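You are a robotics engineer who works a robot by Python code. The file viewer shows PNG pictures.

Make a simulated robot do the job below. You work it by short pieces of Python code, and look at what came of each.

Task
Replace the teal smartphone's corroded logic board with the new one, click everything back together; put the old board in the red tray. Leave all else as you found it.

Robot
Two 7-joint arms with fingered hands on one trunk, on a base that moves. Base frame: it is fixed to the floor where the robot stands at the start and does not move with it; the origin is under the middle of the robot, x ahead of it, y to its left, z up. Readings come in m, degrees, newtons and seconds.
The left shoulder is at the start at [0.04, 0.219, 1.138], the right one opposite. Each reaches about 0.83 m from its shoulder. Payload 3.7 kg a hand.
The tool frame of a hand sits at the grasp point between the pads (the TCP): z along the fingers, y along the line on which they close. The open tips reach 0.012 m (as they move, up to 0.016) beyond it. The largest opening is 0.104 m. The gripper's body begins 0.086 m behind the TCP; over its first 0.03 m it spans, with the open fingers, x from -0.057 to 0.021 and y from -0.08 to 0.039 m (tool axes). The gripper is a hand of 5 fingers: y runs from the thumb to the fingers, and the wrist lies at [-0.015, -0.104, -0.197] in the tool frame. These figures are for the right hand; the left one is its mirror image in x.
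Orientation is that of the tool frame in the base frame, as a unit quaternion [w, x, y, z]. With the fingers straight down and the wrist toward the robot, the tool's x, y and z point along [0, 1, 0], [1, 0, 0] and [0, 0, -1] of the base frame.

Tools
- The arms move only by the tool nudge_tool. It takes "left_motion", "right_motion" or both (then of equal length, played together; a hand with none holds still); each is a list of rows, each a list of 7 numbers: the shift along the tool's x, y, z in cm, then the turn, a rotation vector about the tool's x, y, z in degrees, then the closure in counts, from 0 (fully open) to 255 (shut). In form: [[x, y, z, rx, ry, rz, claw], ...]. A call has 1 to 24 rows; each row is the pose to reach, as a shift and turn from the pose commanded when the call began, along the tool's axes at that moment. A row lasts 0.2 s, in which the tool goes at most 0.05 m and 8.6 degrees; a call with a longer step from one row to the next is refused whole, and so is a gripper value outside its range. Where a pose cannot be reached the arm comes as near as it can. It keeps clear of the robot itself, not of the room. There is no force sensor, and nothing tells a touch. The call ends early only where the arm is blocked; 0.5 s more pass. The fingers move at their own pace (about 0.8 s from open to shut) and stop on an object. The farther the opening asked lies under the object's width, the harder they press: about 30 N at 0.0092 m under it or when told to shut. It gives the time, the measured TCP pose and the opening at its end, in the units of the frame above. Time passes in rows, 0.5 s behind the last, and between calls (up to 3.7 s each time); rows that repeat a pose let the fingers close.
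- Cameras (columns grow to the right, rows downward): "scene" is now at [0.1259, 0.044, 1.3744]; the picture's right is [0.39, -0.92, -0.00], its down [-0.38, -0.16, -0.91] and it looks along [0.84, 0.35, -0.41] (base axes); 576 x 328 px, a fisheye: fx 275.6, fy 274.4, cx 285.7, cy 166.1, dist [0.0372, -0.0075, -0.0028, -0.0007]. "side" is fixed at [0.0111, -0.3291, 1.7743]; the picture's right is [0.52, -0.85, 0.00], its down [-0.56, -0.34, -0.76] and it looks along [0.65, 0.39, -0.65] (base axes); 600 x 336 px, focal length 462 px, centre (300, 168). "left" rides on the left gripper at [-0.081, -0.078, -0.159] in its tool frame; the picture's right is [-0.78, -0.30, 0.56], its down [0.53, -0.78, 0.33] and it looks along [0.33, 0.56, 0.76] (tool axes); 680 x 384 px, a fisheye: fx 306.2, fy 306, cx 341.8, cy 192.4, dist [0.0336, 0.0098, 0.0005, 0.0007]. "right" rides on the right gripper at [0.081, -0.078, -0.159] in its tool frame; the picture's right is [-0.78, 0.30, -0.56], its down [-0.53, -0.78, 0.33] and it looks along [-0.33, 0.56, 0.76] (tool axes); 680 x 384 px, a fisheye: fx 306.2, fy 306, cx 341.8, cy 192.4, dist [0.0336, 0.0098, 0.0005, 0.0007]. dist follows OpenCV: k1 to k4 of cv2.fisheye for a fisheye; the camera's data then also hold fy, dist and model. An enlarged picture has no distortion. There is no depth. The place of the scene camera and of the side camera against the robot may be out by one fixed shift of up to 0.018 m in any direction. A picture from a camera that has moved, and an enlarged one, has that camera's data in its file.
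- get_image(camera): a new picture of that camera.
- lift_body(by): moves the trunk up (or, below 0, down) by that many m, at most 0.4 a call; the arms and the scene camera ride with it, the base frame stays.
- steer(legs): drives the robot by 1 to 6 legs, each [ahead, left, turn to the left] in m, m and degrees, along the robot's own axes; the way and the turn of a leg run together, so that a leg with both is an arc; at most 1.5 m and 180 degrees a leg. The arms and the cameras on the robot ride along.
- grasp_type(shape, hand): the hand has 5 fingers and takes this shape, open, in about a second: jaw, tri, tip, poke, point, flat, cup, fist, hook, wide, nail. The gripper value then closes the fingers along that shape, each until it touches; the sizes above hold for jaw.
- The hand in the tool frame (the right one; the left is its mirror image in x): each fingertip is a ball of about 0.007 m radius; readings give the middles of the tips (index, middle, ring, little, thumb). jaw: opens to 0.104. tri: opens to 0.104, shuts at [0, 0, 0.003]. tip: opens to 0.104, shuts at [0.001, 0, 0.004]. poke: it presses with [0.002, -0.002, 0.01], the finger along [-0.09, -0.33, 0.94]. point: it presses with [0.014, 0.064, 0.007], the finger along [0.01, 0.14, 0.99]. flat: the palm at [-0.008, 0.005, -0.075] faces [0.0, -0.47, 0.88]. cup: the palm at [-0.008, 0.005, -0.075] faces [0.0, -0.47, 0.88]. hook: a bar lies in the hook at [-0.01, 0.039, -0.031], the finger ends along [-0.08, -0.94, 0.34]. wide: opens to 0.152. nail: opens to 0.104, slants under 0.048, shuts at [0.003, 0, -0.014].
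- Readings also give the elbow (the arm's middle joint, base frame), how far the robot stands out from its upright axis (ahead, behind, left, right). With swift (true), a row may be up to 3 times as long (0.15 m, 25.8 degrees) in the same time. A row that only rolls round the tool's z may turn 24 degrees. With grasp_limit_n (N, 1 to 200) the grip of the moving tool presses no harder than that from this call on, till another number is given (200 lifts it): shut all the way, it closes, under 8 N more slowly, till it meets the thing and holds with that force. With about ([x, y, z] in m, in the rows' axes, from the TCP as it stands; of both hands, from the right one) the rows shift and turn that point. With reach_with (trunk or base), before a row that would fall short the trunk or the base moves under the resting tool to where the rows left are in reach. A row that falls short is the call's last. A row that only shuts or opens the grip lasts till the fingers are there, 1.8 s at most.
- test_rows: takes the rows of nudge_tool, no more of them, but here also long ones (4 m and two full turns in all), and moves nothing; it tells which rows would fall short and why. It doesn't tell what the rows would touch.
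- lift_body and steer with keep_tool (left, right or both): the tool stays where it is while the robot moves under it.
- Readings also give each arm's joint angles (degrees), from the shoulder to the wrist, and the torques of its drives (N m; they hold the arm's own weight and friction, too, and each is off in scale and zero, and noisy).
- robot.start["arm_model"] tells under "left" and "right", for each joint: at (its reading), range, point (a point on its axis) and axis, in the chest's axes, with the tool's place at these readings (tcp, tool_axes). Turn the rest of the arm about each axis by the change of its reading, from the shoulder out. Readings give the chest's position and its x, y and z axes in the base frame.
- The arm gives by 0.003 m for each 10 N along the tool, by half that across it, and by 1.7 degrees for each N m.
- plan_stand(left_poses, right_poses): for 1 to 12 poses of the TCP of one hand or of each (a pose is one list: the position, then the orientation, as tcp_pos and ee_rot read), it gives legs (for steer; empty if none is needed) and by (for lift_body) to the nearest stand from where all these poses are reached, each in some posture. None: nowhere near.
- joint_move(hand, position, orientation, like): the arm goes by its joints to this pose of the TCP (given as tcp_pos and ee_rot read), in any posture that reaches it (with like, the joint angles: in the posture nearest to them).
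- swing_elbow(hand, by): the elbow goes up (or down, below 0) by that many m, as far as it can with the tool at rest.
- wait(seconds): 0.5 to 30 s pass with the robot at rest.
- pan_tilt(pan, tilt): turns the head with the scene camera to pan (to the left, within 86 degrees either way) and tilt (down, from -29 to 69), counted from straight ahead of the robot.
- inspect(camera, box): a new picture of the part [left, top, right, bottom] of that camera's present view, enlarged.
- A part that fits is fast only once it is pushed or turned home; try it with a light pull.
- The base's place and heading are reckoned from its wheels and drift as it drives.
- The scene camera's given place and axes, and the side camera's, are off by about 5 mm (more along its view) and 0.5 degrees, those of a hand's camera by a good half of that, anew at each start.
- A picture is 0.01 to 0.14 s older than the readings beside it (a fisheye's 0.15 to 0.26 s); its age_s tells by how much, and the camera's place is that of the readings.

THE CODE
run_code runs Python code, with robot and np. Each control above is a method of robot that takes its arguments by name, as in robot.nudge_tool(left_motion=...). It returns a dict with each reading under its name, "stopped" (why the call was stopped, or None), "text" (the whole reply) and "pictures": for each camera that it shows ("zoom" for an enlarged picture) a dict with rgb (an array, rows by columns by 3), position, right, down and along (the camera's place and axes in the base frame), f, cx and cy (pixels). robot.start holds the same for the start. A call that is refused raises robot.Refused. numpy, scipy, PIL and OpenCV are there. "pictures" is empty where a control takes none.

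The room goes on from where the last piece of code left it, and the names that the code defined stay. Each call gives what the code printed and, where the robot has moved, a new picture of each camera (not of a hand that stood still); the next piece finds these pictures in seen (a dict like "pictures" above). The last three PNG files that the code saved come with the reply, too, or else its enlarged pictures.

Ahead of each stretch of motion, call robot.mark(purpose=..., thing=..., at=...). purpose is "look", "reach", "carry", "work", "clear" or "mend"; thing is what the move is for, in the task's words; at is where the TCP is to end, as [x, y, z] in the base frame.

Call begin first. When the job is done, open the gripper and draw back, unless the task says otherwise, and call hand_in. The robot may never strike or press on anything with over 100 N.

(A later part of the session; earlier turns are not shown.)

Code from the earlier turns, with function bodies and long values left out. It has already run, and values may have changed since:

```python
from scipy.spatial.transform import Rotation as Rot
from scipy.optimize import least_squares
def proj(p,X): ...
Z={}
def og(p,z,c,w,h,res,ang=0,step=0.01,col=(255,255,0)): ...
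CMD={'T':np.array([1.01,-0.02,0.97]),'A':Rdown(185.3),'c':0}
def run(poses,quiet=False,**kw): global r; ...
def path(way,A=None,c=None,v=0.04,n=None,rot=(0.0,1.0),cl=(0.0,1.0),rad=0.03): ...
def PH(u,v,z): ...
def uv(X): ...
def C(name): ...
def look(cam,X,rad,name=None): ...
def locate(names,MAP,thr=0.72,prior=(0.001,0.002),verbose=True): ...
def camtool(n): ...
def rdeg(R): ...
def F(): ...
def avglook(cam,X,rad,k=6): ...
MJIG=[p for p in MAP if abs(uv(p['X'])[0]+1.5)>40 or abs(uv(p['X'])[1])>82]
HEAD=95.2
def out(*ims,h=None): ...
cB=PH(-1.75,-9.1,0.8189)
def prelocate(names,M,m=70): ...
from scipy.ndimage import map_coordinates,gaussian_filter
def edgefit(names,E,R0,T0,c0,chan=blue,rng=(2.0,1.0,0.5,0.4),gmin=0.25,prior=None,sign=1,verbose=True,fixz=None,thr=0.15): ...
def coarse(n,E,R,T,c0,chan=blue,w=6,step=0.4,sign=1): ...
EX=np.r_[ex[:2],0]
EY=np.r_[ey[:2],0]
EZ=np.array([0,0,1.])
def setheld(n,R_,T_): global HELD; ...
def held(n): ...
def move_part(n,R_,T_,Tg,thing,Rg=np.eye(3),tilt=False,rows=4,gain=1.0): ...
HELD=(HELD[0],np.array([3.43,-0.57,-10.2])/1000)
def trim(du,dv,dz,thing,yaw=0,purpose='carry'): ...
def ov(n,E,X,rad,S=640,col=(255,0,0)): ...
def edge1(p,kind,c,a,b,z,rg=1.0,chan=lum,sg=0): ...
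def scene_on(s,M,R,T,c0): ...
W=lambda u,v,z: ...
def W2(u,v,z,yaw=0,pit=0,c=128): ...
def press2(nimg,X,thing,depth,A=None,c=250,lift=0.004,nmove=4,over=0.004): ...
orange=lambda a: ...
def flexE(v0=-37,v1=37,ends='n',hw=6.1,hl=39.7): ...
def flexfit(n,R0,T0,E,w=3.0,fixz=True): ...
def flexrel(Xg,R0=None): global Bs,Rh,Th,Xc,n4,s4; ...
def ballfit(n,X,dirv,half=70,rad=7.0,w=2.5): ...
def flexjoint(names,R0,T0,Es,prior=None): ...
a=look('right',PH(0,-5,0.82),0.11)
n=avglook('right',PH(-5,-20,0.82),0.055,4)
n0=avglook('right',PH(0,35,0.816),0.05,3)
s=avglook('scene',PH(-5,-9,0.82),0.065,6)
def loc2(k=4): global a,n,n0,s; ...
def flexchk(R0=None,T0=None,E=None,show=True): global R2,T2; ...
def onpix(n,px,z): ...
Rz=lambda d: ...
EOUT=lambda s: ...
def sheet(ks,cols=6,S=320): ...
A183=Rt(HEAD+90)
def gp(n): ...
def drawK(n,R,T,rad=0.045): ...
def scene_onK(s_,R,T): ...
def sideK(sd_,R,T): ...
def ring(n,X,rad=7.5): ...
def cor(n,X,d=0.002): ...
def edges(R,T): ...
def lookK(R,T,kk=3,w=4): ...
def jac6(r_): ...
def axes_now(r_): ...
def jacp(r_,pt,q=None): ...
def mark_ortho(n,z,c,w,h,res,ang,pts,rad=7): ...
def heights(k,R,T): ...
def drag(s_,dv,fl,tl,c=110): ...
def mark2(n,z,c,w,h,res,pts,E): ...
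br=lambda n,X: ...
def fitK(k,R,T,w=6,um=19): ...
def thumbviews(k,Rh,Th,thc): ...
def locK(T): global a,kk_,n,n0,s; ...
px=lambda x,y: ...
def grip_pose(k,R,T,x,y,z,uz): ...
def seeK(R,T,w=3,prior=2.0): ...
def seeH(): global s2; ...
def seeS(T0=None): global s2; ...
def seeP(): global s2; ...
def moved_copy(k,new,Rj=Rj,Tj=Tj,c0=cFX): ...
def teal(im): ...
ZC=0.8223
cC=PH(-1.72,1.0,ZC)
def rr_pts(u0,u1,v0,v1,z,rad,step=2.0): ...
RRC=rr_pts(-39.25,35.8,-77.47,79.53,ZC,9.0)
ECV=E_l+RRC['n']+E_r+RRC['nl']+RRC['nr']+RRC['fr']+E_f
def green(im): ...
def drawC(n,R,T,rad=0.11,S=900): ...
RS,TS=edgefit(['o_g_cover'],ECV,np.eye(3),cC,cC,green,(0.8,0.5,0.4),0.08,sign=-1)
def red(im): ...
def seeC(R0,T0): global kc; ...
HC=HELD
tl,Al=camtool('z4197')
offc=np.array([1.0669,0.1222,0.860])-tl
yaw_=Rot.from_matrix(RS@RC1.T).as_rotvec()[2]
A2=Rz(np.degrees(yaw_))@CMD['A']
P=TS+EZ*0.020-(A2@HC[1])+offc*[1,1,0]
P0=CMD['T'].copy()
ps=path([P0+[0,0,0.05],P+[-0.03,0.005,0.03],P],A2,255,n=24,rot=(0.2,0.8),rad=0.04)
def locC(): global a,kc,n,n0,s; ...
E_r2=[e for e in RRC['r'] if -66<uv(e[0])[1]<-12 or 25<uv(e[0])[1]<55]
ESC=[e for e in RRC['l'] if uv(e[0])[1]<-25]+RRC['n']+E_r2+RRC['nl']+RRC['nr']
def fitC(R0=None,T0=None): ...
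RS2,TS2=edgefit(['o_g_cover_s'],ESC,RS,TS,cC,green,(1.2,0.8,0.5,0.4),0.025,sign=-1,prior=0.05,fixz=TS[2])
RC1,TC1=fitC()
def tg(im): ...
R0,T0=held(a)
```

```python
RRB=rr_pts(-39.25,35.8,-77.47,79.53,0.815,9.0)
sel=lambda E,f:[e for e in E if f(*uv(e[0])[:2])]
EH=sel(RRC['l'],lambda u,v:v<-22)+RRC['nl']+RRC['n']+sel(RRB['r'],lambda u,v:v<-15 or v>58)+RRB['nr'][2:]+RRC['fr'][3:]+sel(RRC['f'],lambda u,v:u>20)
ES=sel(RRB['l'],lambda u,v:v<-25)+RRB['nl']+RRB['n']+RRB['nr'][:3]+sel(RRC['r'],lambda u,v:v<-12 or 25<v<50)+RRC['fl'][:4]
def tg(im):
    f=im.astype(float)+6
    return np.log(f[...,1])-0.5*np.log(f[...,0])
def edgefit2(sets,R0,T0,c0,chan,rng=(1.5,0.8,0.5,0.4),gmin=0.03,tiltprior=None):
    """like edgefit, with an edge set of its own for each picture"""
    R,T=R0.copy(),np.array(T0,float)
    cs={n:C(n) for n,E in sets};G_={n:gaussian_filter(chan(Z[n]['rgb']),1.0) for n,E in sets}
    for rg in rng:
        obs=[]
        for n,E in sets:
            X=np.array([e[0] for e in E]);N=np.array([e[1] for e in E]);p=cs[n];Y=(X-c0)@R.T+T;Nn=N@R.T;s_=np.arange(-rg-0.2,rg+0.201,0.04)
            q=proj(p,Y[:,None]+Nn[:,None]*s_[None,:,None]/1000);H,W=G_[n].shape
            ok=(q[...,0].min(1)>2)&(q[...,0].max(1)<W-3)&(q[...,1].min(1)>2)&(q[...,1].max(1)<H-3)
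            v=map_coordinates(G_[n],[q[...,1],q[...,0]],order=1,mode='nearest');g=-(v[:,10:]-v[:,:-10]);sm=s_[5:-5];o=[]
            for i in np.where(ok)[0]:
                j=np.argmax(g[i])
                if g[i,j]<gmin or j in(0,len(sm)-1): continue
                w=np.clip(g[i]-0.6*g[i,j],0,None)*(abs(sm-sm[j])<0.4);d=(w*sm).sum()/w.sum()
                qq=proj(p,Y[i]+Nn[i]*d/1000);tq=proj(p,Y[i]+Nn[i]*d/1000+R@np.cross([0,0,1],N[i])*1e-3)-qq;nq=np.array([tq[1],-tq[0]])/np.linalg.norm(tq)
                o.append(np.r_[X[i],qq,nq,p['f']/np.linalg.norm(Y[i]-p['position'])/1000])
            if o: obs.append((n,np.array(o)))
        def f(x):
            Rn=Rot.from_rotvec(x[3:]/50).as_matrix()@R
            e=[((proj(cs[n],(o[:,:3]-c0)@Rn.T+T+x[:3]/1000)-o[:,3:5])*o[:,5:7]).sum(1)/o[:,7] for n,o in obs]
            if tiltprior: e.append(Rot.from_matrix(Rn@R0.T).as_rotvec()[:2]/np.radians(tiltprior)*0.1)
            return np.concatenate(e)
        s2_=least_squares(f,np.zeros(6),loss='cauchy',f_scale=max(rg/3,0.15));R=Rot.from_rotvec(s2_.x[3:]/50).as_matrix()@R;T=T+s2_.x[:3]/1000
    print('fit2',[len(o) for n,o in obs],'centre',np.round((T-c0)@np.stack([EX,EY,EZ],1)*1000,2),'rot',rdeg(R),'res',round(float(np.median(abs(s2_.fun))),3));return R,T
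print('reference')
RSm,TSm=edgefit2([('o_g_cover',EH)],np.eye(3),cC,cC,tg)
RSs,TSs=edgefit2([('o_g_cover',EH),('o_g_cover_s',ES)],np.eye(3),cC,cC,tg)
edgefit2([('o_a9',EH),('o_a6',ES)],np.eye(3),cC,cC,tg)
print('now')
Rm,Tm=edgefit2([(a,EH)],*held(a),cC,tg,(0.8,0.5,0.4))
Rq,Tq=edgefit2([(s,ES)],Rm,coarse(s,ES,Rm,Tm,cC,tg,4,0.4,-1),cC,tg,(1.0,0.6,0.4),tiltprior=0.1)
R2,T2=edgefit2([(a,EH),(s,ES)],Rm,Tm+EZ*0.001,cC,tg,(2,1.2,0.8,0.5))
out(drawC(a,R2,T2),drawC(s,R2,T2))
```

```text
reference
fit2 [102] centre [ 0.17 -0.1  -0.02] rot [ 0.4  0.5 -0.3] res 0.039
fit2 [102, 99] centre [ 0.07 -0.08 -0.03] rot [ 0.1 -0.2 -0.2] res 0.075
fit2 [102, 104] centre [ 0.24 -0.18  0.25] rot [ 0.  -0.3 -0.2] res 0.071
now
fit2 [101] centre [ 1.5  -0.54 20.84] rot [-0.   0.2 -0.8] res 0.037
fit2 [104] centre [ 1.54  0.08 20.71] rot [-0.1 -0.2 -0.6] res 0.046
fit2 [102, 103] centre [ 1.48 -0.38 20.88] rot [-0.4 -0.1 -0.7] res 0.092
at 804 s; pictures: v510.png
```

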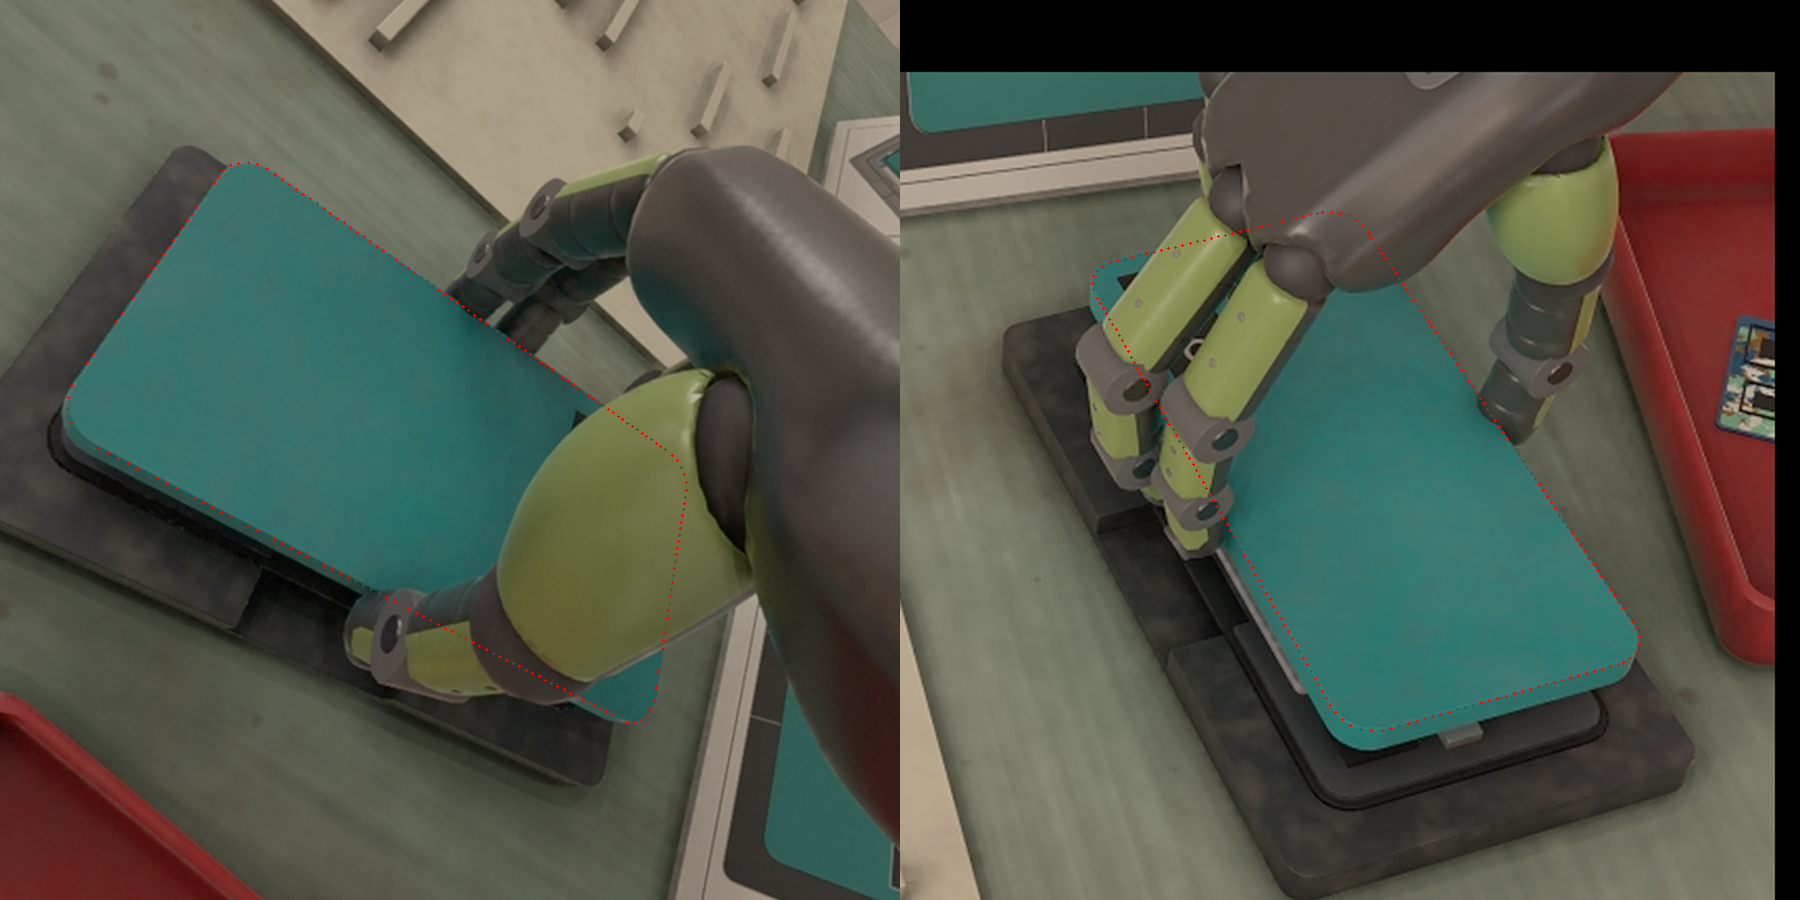

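```python
setheld(a,R2,T2)
move_part(a,R2,T2,TSs+EZ*0.008,'back cover',Rg=RSs,tilt=False,rows=4)
F()
def seeCov(R0=None,T0=None,show_=True):
    global Rm,Tm,R2,T2
    locC();scene_on(s,MJIG,np.eye(3),cB,cB)
    if R0 is None: R0,T0=held(a)
    Rm,Tm=edgefit2([(a,EH)],R0,T0,cC,tg,(1.5,0.8,0.5,0.4))
    R2,T2=edgefit2([(a,EH),(s,ES)],Rm,Tm,cC,tg,(1.5,1.0,0.7,0.5))
    B=np.stack([EX,EY,EZ],1);t,A=camtool(a)
    print('OFF SEAT mono',np.round((Tm-TSm)@B*1000,2),rdeg(Rm@RSm.T),'stereo',np.round((T2-TSs)@B*1000,2),rdeg(R2@RSs.T))
    print('in tool',np.round(A.T@(T2-t)*1000,1),'cmd-located',np.round((CMD['T']-t)@B*1000,1))
    if show_: out(drawC(a,R2,T2),drawC(s,R2,T2))
seeCov()
```

```text
t 805.3 stop None tcp [1.0642 0.0703 0.8281] err mm [-0.9 -1.1 -0.7] deg [-0.09  0.24 -0.27] w 0.0703 
  tips [0.0093, 0.0417, 0.0036] [-0.0094, 0.0427, 0.0042] [-0.0012, -0.0421, 0.0034] 
  q [69.3, 64.2, -81.1, 80.5, 120.3, -69.5, -81.2] tau [10.1, 4.68, 7.05, 1.18, 0.59, 0.12, -0.01] chest [0.792, -0.4241, 1.137]
  F [-0.3  0.3  0.5]
locate right 14 patches; offset [ 3.79 -1.85 -0.69  0.58  0.55  0.53] median res 0.46
scene on 18 [-0.04 -0.07  0.  ] [0.1  0.35 0.  ]
fit2 [102] centre [-1.1  -0.25 10.39] rot [-0.3  0.3 -0.1] res 0.044
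fit2 [98, 78] centre [-1.2  -0.27 10.08] rot [-0.8  0.  -0. ] res 0.077
OFF SEAT mono [-1.27 -0.16 10.4 ] [-0.7 -0.2  0.1] stereo [-1.27 -0.19 10.11] [-0.8  0.2  0.2]
in tool [ 0.8 -1.  -1. ] cmd-located [ 3.9 -1.3 -2.6]
at 805 s; pictures: scene, right, side, v511.png
```

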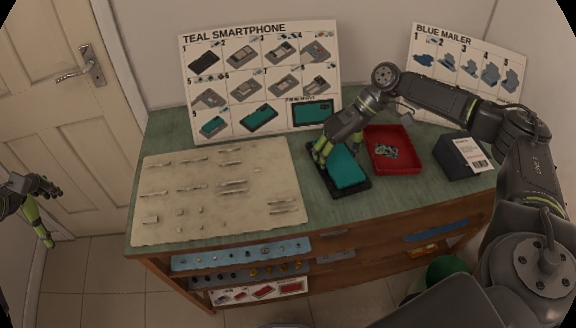

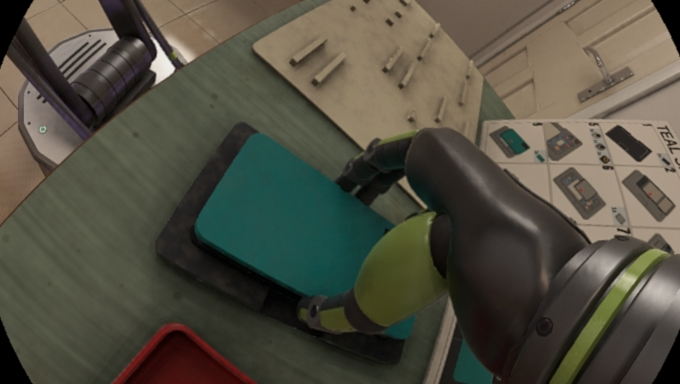

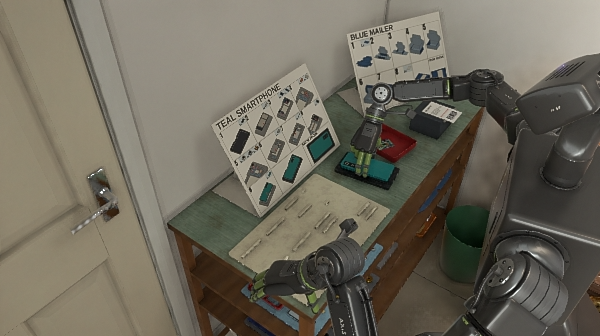

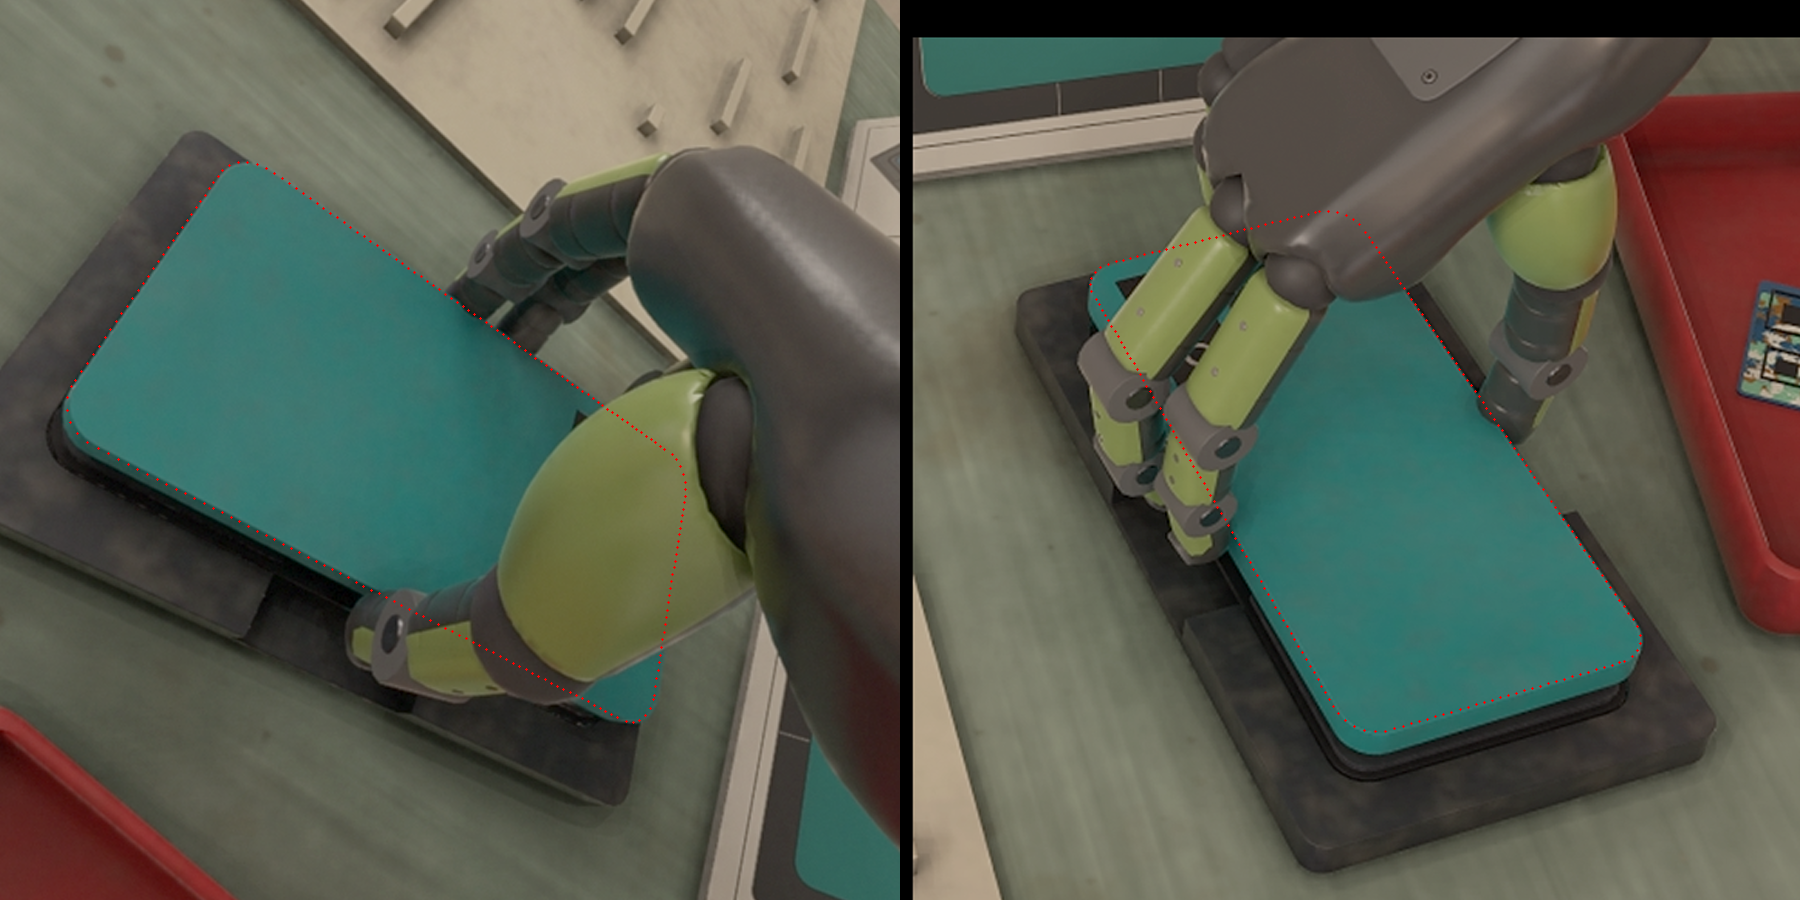

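```python
setheld(a,R2,T2)
Rg_=Rot.from_rotvec(Rot.from_matrix(RSs@R2.T).as_rotvec()*0.7).as_matrix()@R2
move_part(a,R2,T2,TSs+EZ*0.006-EX*0.0002,'back cover',Rg=Rg_,tilt=True,rows=3)
F();seeCov()
```

```text
t 806.2 stop None tcp [1.0645 0.0699 0.824 ] err mm [-1.7 -1.8 -0.7] deg [-0.19  0.21 -0.23] w 0.0703 
  tips [0.0093, 0.0417, 0.0036] [-0.0094, 0.0427, 0.0042] [-0.0005, -0.0434, 0.0025] 
  q [68.8, 64.1, -81.1, 80.4, 120.1, -68.9, -81.7] tau [9.77, 4.46, 6.92, 1.25, 0.53, 0.12, -0.04] chest [0.792, -0.4242, 1.137]
  F [-0.5  0.4 -0.2]
locate right 13 patches; offset [ 3.78  0.4   1.17  2.28 -0.77  0.48] median res 0.51
scene on 20 [-0.01  0.01  0.  ] [0.38 0.52 0.  ]
fit2 [100] centre [0.24 0.49 4.54] rot [0.3 1.4 0.6] res 0.044
fit2 [95, 99] centre [0.35 0.44 4.62] rot [-0.3 -0.6  0.6] res 0.076
OFF SEAT mono [0.06 0.58 4.56] [-0.1  0.9  0.8] stereo [0.27 0.52 4.64] [-0.4 -0.4  0.8]
in tool [ 0.5 -1.1 -1.4] cmd-located [ 3.5 -1.5 -0.8]
at 806 s; pictures: scene, right, side, v512.png
```

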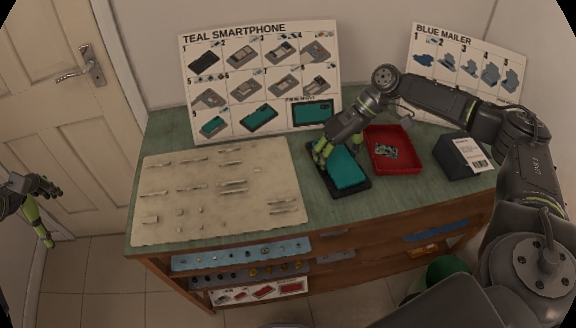

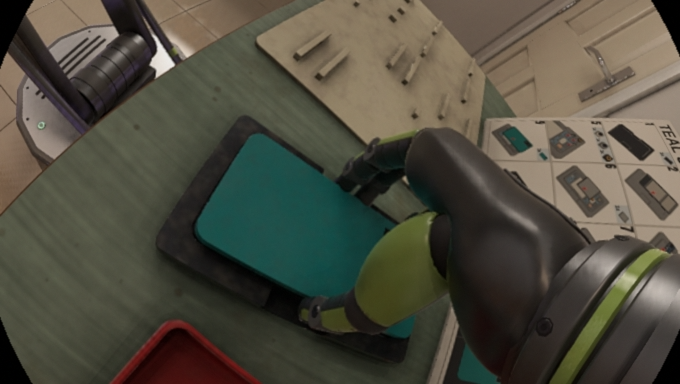

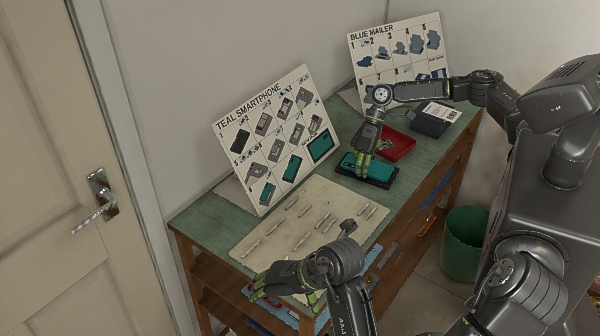

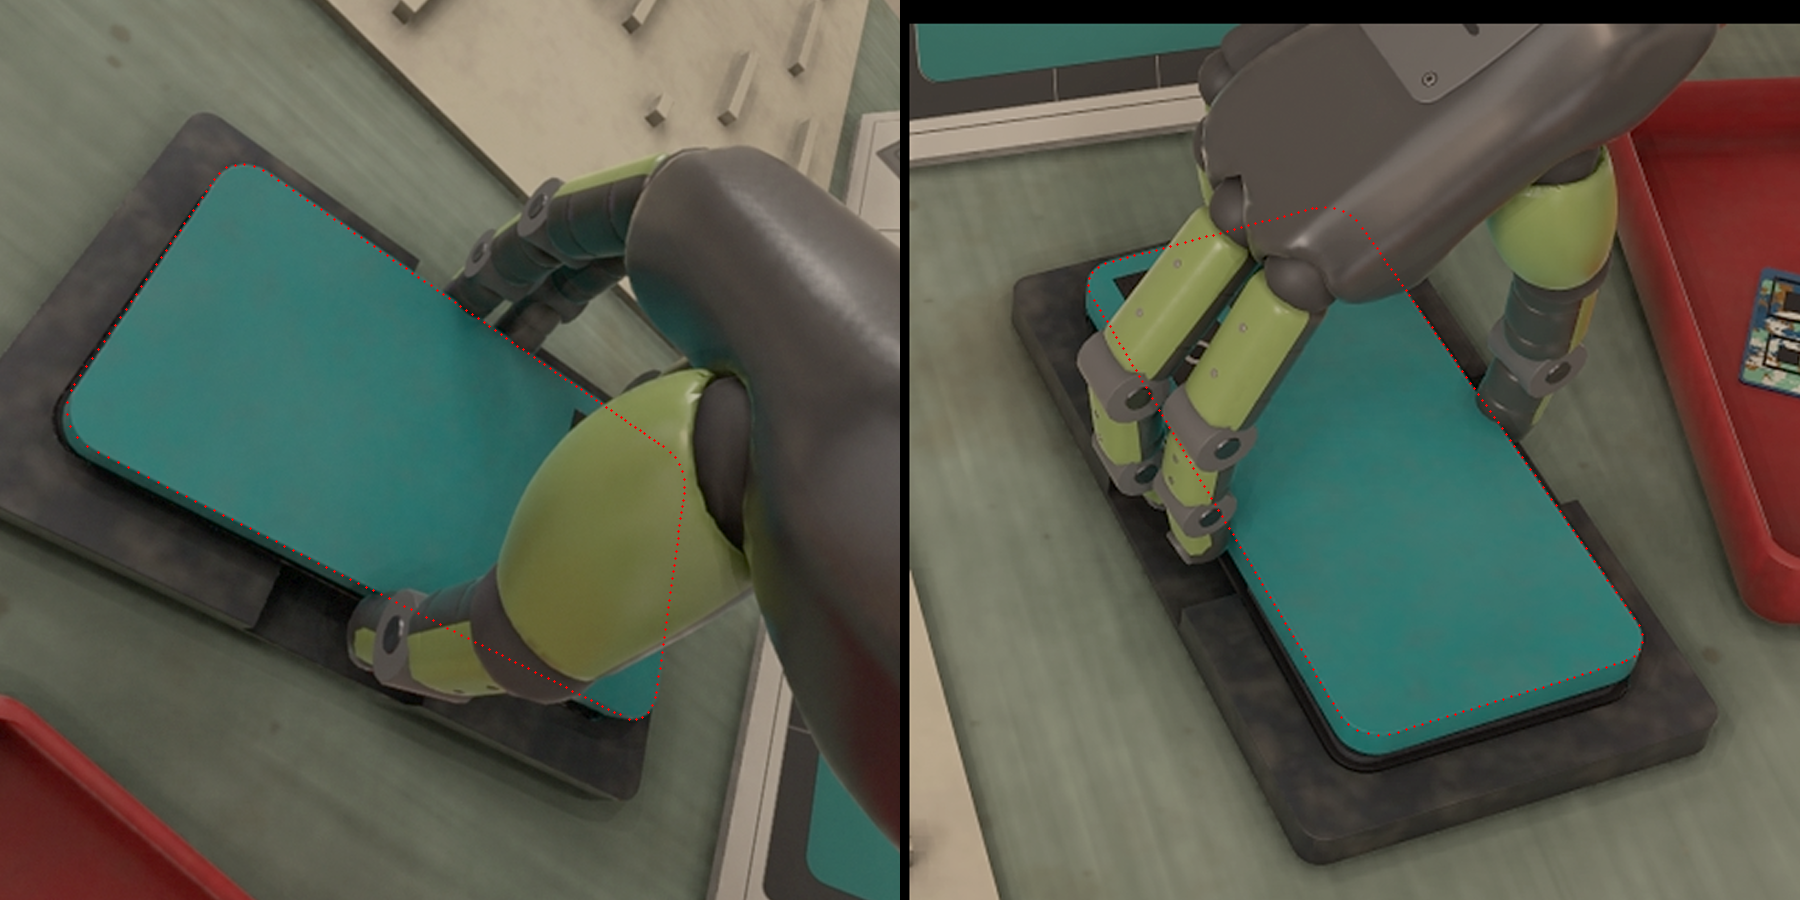

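```python
t,A=camtool(a)
print('in-hand change',rdeg(Rm@(A@HELD[0]).T),np.round((Tm-t-A@HELD[1])*1000,2))
Rq,Tq=edgefit2([(s,ES)],R2,T2,cC,tg,(1.0,0.6,0.4),tiltprior=0.05)
Rq0,Tq0=edgefit2([('o_g_cover_s',ES)],RSs,TSs,cC,tg,(1.0,0.6,0.4),tiltprior=0.05)
Rq0,Tq0=edgefit2([('o_a6',ES)],RSs,TSs,cC,tg,(1.0,0.6,0.4),tiltprior=0.05)
print(rdeg(A@A183.T),rdeg(CMD['A']@A183.T))
zz=T2[2]-0.0073
out(og(gp(s),0.815,PH(-10,-50,0.82),0.09,0.08,0.0001,HEAD,0.005),og(gp(n),0.815,PH(10,-50,0.82),0.09,0.08,0.0001,HEAD,0.005))
out(og(gp(n0),0.815,PH(30,0,0.82),0.05,0.18,0.0002,HEAD,0.01),og(gp('o_g_cover'),0.815,PH(30,0,0.82),0.05,0.18,0.0002,HEAD,0.01),og(gp(a),0.815,PH(30,0,0.82),0.05,0.18,0.0002,HEAD,0.01))
```

```text
in-hand change [0.8 1.4 0.5] [-0.06  0.28  0.35]
fit2 [101] centre [-0.71 -0.7   6.53] rot [-0.3 -0.4  0.7] res 0.042
fit2 [101] centre [-0.68 -0.66  1.03] rot [ 0.1 -0.2 -0. ] res 0.038
fit2 [104] centre [-0.3  -0.83  1.17] rot [ 0.  -0.2 -0. ] res 0.033
[0.2 0.1 0.4] [ 0.6 -0.1  0.4]
at 806 s; pictures: v513.png, v514.png
```

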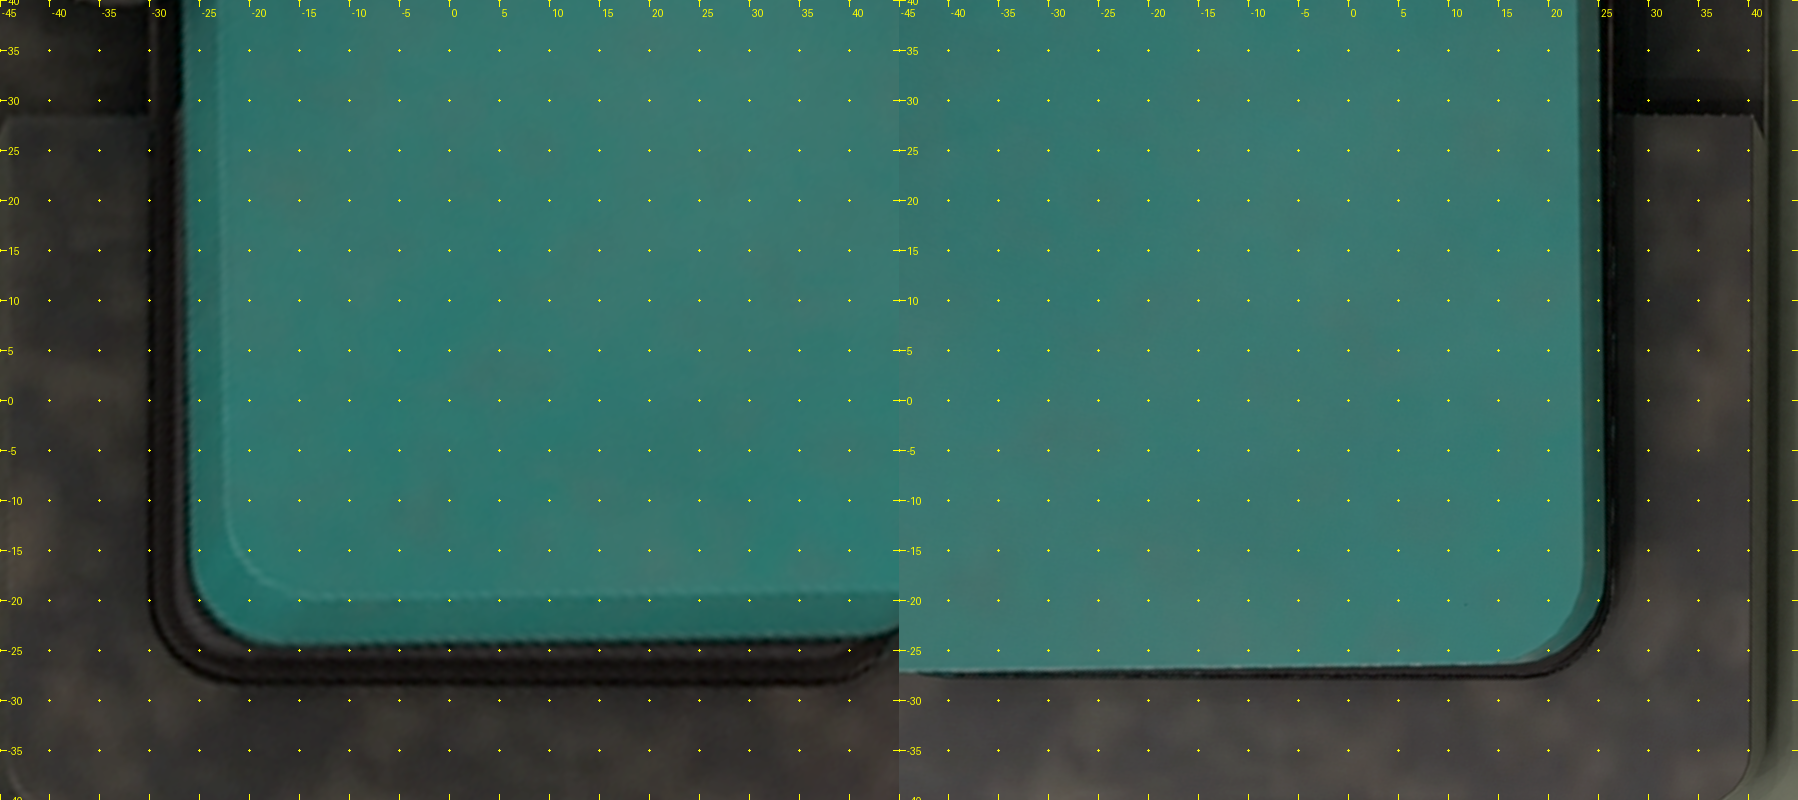

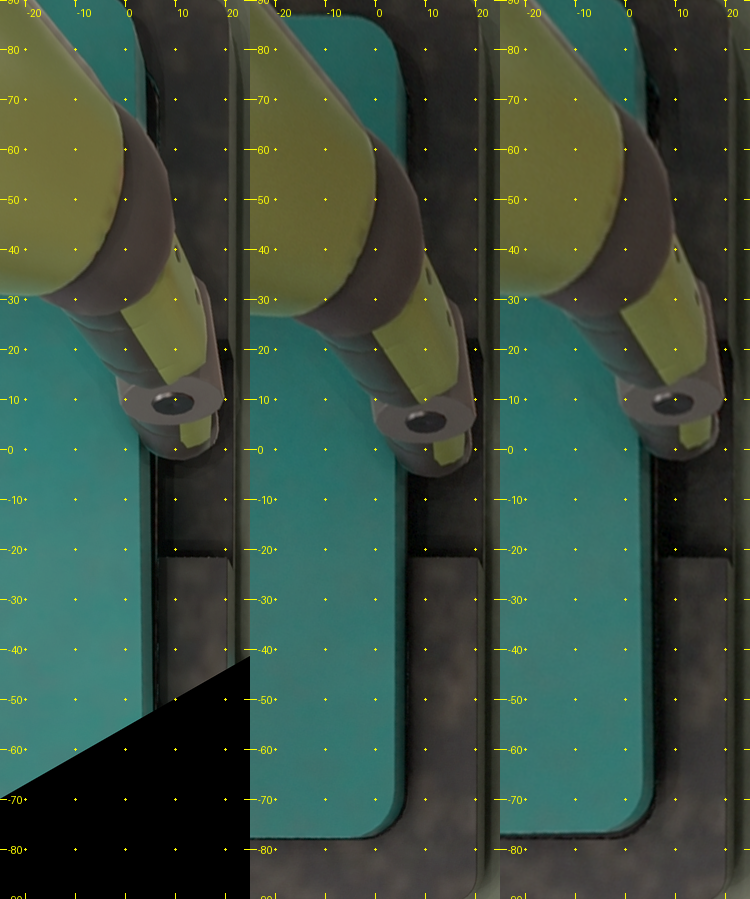

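```python
setheld(a,R2,T2)
trim(-0.1,-0.4,-0.8,'back cover',yaw=-0.8)
F();seeCov(show_=False)
t,A=camtool(a)
print('in-hand change',rdeg(R2@(A@HELD[0]).T),np.round((T2-t-A@HELD[1])*1000,2),'tool',rdeg(A@A183.T),rdeg(CMD['A']@A183.T))
out(og(gp(s),0.815,PH(-10,-50,0.82),0.09,0.08,0.0001,HEAD,0.005),og(gp(n),0.815,PH(10,-50,0.82),0.09,0.08,0.0001,HEAD,0.005))
```

```text
t 806.8 stop None tcp [1.0648 0.0698 0.8234] err mm [-1.3 -1.5 -0.5] deg [-0.27  0.29  0.16] w 0.0703 
  tips [0.0093, 0.0417, 0.0036] [-0.0094, 0.0427, 0.0042] [-0.0005, -0.0434, 0.0025] 
  q [68.7, 64.4, -81.1, 80.8, 120.0, -68.4, -81.1] tau [9.73, 4.86, 6.86, 1.21, 0.51, 0.08, -0.03] chest [0.792, -0.4243, 1.137]
  F [-0.2  0.2 -0.1]
locate right 14 patches; offset [ 1.17  0.37  2.15  6.31 -2.82 -3.95] median res 0.67
scene on 21 [-0.1   0.04  0.  ] [0.5  0.53 0.  ]
fit2 [101] centre [ 0.31 -0.21  2.75] rot [0.2 1.1 0.3] res 0.055
fit2 [98, 102] centre [ 0.34 -0.28  3.  ] rot [ 0.  -0.3  0.3] res 0.12
OFF SEAT mono [ 0.13 -0.11  2.77] [-0.2  0.6  0.6] stereo [ 0.26 -0.2   3.02] [-0.  -0.2  0.5]
in tool [ 0.5 -1.1 -1.8] cmd-located [ 3.4 -1.2  0.4]
in-hand change [ 0.4  0.1 -0.1] [0.04 0.04 0.43] tool [0.2 0.2 0.1] [ 0.6 -0.2 -0.4]
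at 807 s; pictures: scene, side, v515.png
```

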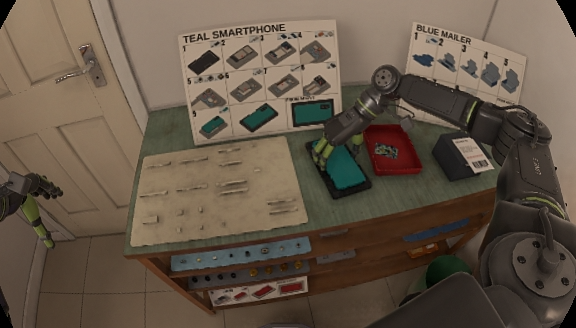

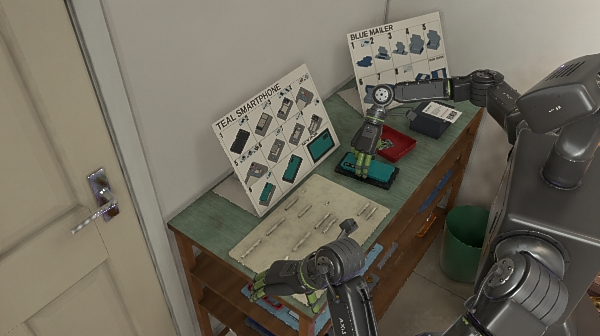

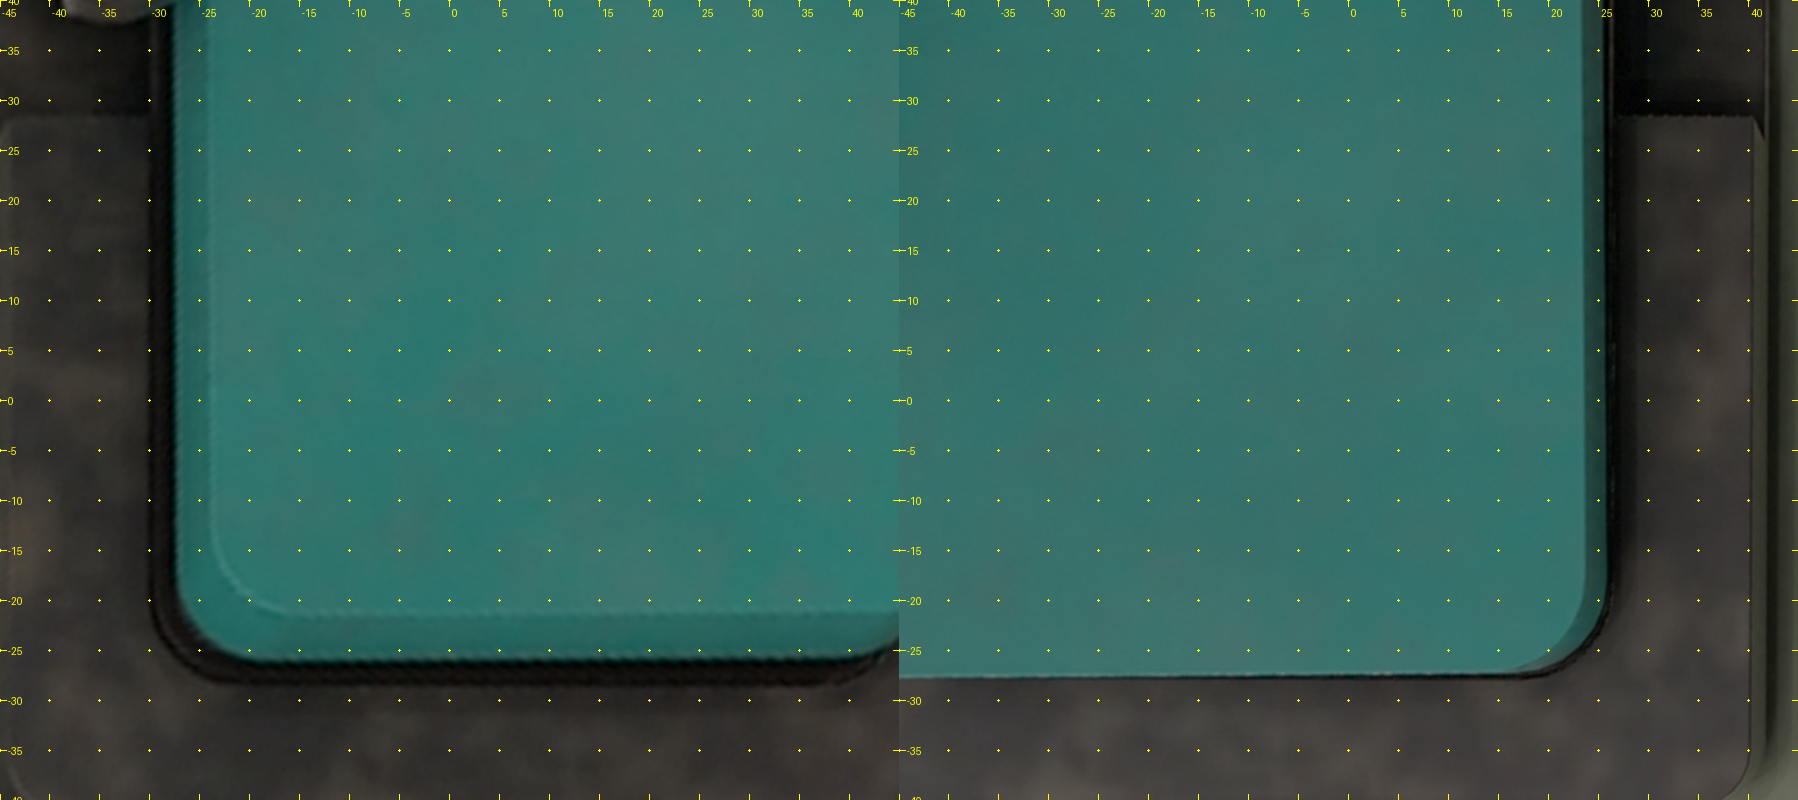

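```python
setheld(a,R2,T2)
trim(-0.1,0.0,-1.5,'back cover',yaw=-0.45)
F();seeCov(show_=False)
def rep():
    t,A=camtool(a)
    print('in-hand change',rdeg(R2@(A@HELD[0]).T),np.round((T2-t-A@HELD[1])*1000,2),'tool',rdeg(A@A183.T),rdeg(CMD['A']@A183.T))
    for k in (s,'o_g_cover_s','o_a6'):
        p=C(k);print(k,'near',[edge1(p,'v',-76.8,u,u+15,0.815,2.0,green,1)[0] for u in(-28,8)],'left',[edge1(p,'u',-38.6,v,v+12,0.815,2.0,green,1)[0] for v in(-66,-38)],'right',[edge1(p,'u',36.3,v,v+12,ZC,2.0,green,-1)[0] for v in(-66,-28,30)])
    out(og(gp(s),0.815,PH(-10,-50,0.82),0.09,0.08,0.0001,HEAD,0.005),og(gp(n),0.815,PH(10,-50,0.82),0.09,0.08,0.0001,HEAD,0.005))
rep()
```

```text
t 807.4 stop None tcp [1.063  0.0702 0.8222] err mm [-3.  -1.1 -0.2] deg [ 0.14  0.22 -0.03] w 0.0703 
  tips [0.0093, 0.0417, 0.0036] [-0.0094, 0.0427, 0.0042] [0.001, -0.0434, 0.0034] 
  q [68.4, 64.7, -81.1, 81.5, 119.6, -67.3, -80.7] tau [8.91, 4.98, 6.44, 1.79, 0.54, -0.15, 0.0] chest [0.792, -0.4242, 1.137]
  F [-0.5 -0.9 -0.8]
locate right 15 patches; offset [1.76 0.3  1.48 1.58 0.57 1.5 ] median res 0.55
scene on 19 [-0.   -0.17  0.  ] [0.24 0.44 0.  ]
fit2 [100] centre [-0.44 -0.31  2.22] rot [ 0.6  0.7 -1.4] res 0.05
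fit2 [100, 103] centre [-0.51 -0.34  2.03] rot [ 0.4 -0.4 -1.3] res 0.1
OFF SEAT mono [-0.61 -0.21  2.24] [ 0.2  0.2 -1.1] stereo [-0.59 -0.26  2.05] [ 0.3 -0.2 -1.1]
in tool [ 1.2 -1.  -1.6] cmd-located [ 4.  -1.8 -0.3]
in-hand change [-0.1  0.1 -0.8] [-0.11 -0.7  -0.24] tool [ 0.7  0.1 -0.7] [ 0.6 -0.2 -0.8]
z4295 near [-76.43, -77.2] left [-40.35, -39.88] right [35.02, 35.98, 37.42]
o_g_cover_s near [-77.51, -77.47] left [-39.47, -39.44] right [35.7, 35.74, 35.82]
o_a6 near [-77.63, -77.56] left [-39.03, -39.0] right [36.17, 36.22, 36.3]
at 807 s; pictures: scene, side, v516.png
```

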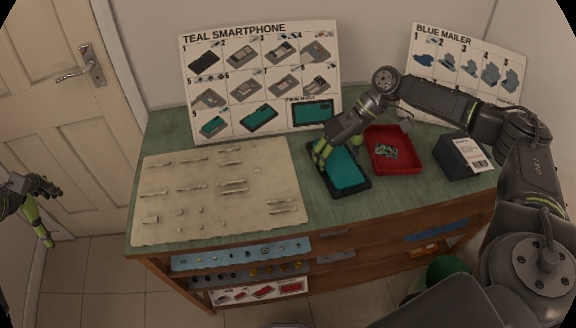

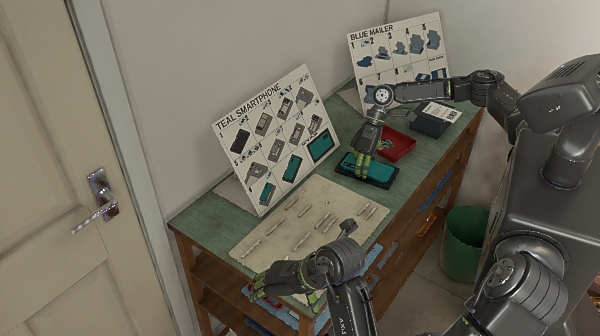

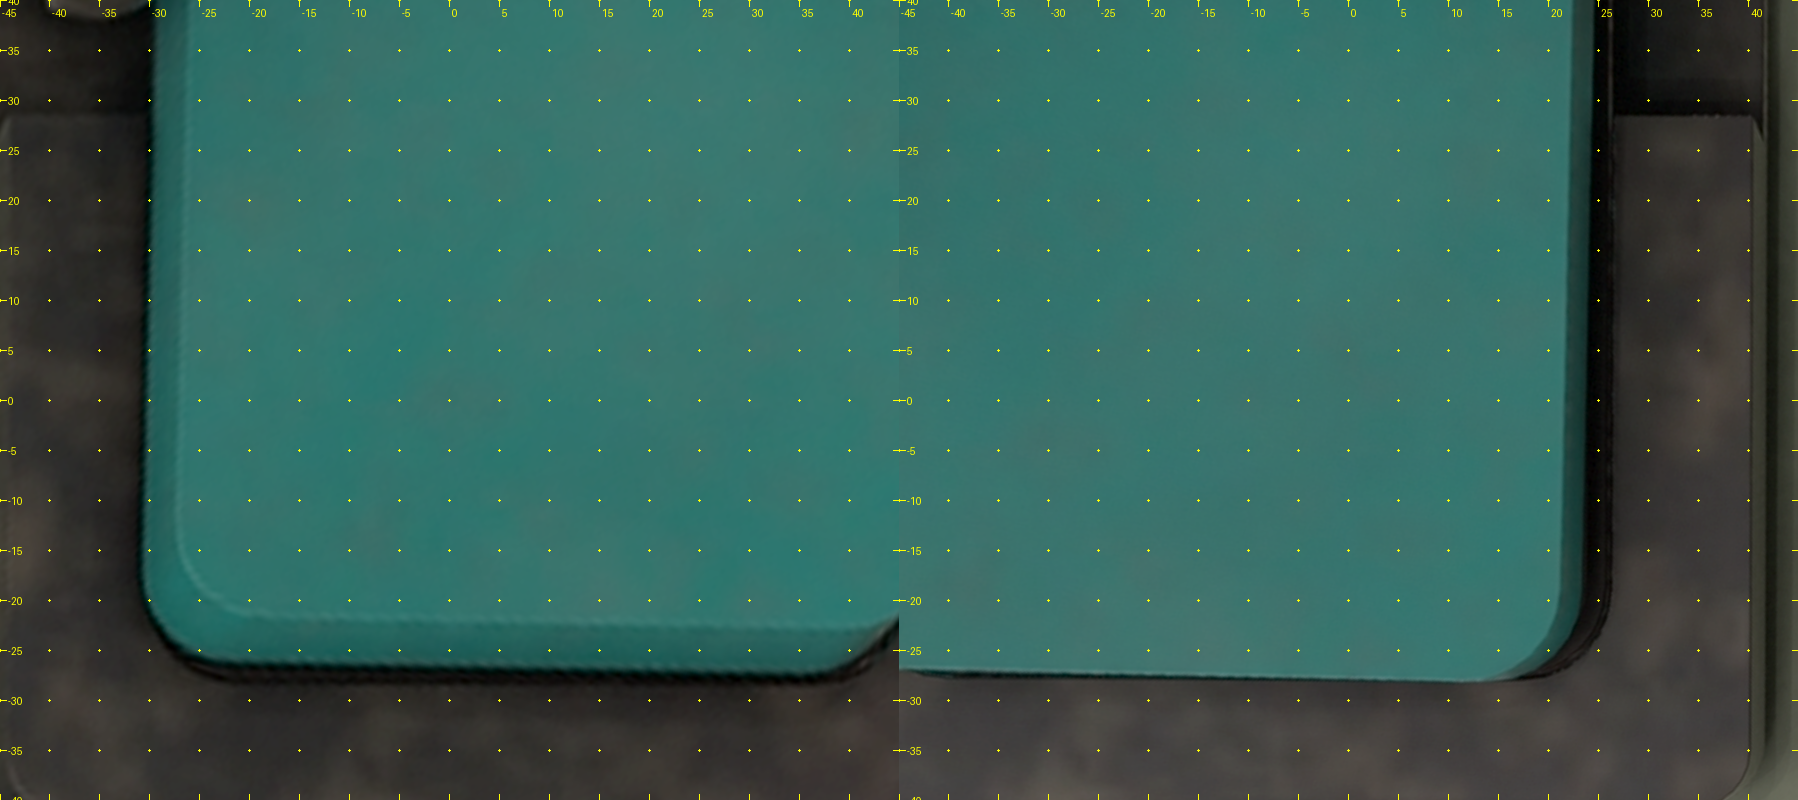

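```python
setheld(a,R2,T2)
trim(0.7,0.1,0.0,'back cover',yaw=0.6)
F();seeCov(show_=False);rep()
```

```text
t 808.0 stop None tcp [1.0644 0.0702 0.8225] err mm [-2.3 -1.2  0.1] deg [0.05 0.3  0.1 ] w 0.07 
  tips [0.0093, 0.0417, 0.0036] [-0.0094, 0.0427, 0.0042] [0.0009, -0.0422, 0.0036] 
  q [68.4, 64.6, -81.0, 81.1, 119.8, -67.9, -81.4] tau [9.13, 4.22, 6.53, 1.03, 0.38, -0.15, 0.03] chest [0.7918, -0.4241, 1.137]
  F [ 0.2 -0.7 -0.7]
locate right 16 patches; offset [ 2.17  0.11  1.79  3.43  3.5  -0.72] median res 0.48
scene on 20 [0.06 0.01 0.  ] [0.5  0.41 0.  ]
fit2 [101] centre [ 0.03 -0.72  1.73] rot [ 0.4  0.8 -0.8] res 0.036
fit2 [99, 102] centre [ 0.02 -0.76  1.65] rot [ 0.2 -0.5 -0.7] res 0.084
OFF SEAT mono [-0.15 -0.62  1.74] [ 0.1  0.3 -0.5] stereo [-0.05 -0.69  1.68] [ 0.1 -0.3 -0.6]
in tool [ 1.  -0.9 -1.7] cmd-located [ 4.1 -1.1  0.2]
in-hand change [-0.3 -0.2  0. ] [-0.08  0.17  0.13] tool [ 0.8  0.2 -0.2] [ 0.6 -0.2 -0.2]
z4310 near [-77.16, -77.52] left [-39.44, -39.12] right [36.13, 36.66, 37.46]
o_g_cover_s near [-77.51, -77.47] left [-39.47, -39.44] right [35.7, 35.74, 35.82]
o_a6 near [-77.63, -77.56] left [-39.03, -39.0] right [36.17, 36.22, 36.3]
at 808 s; pictures: scene, side, v517.png
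```

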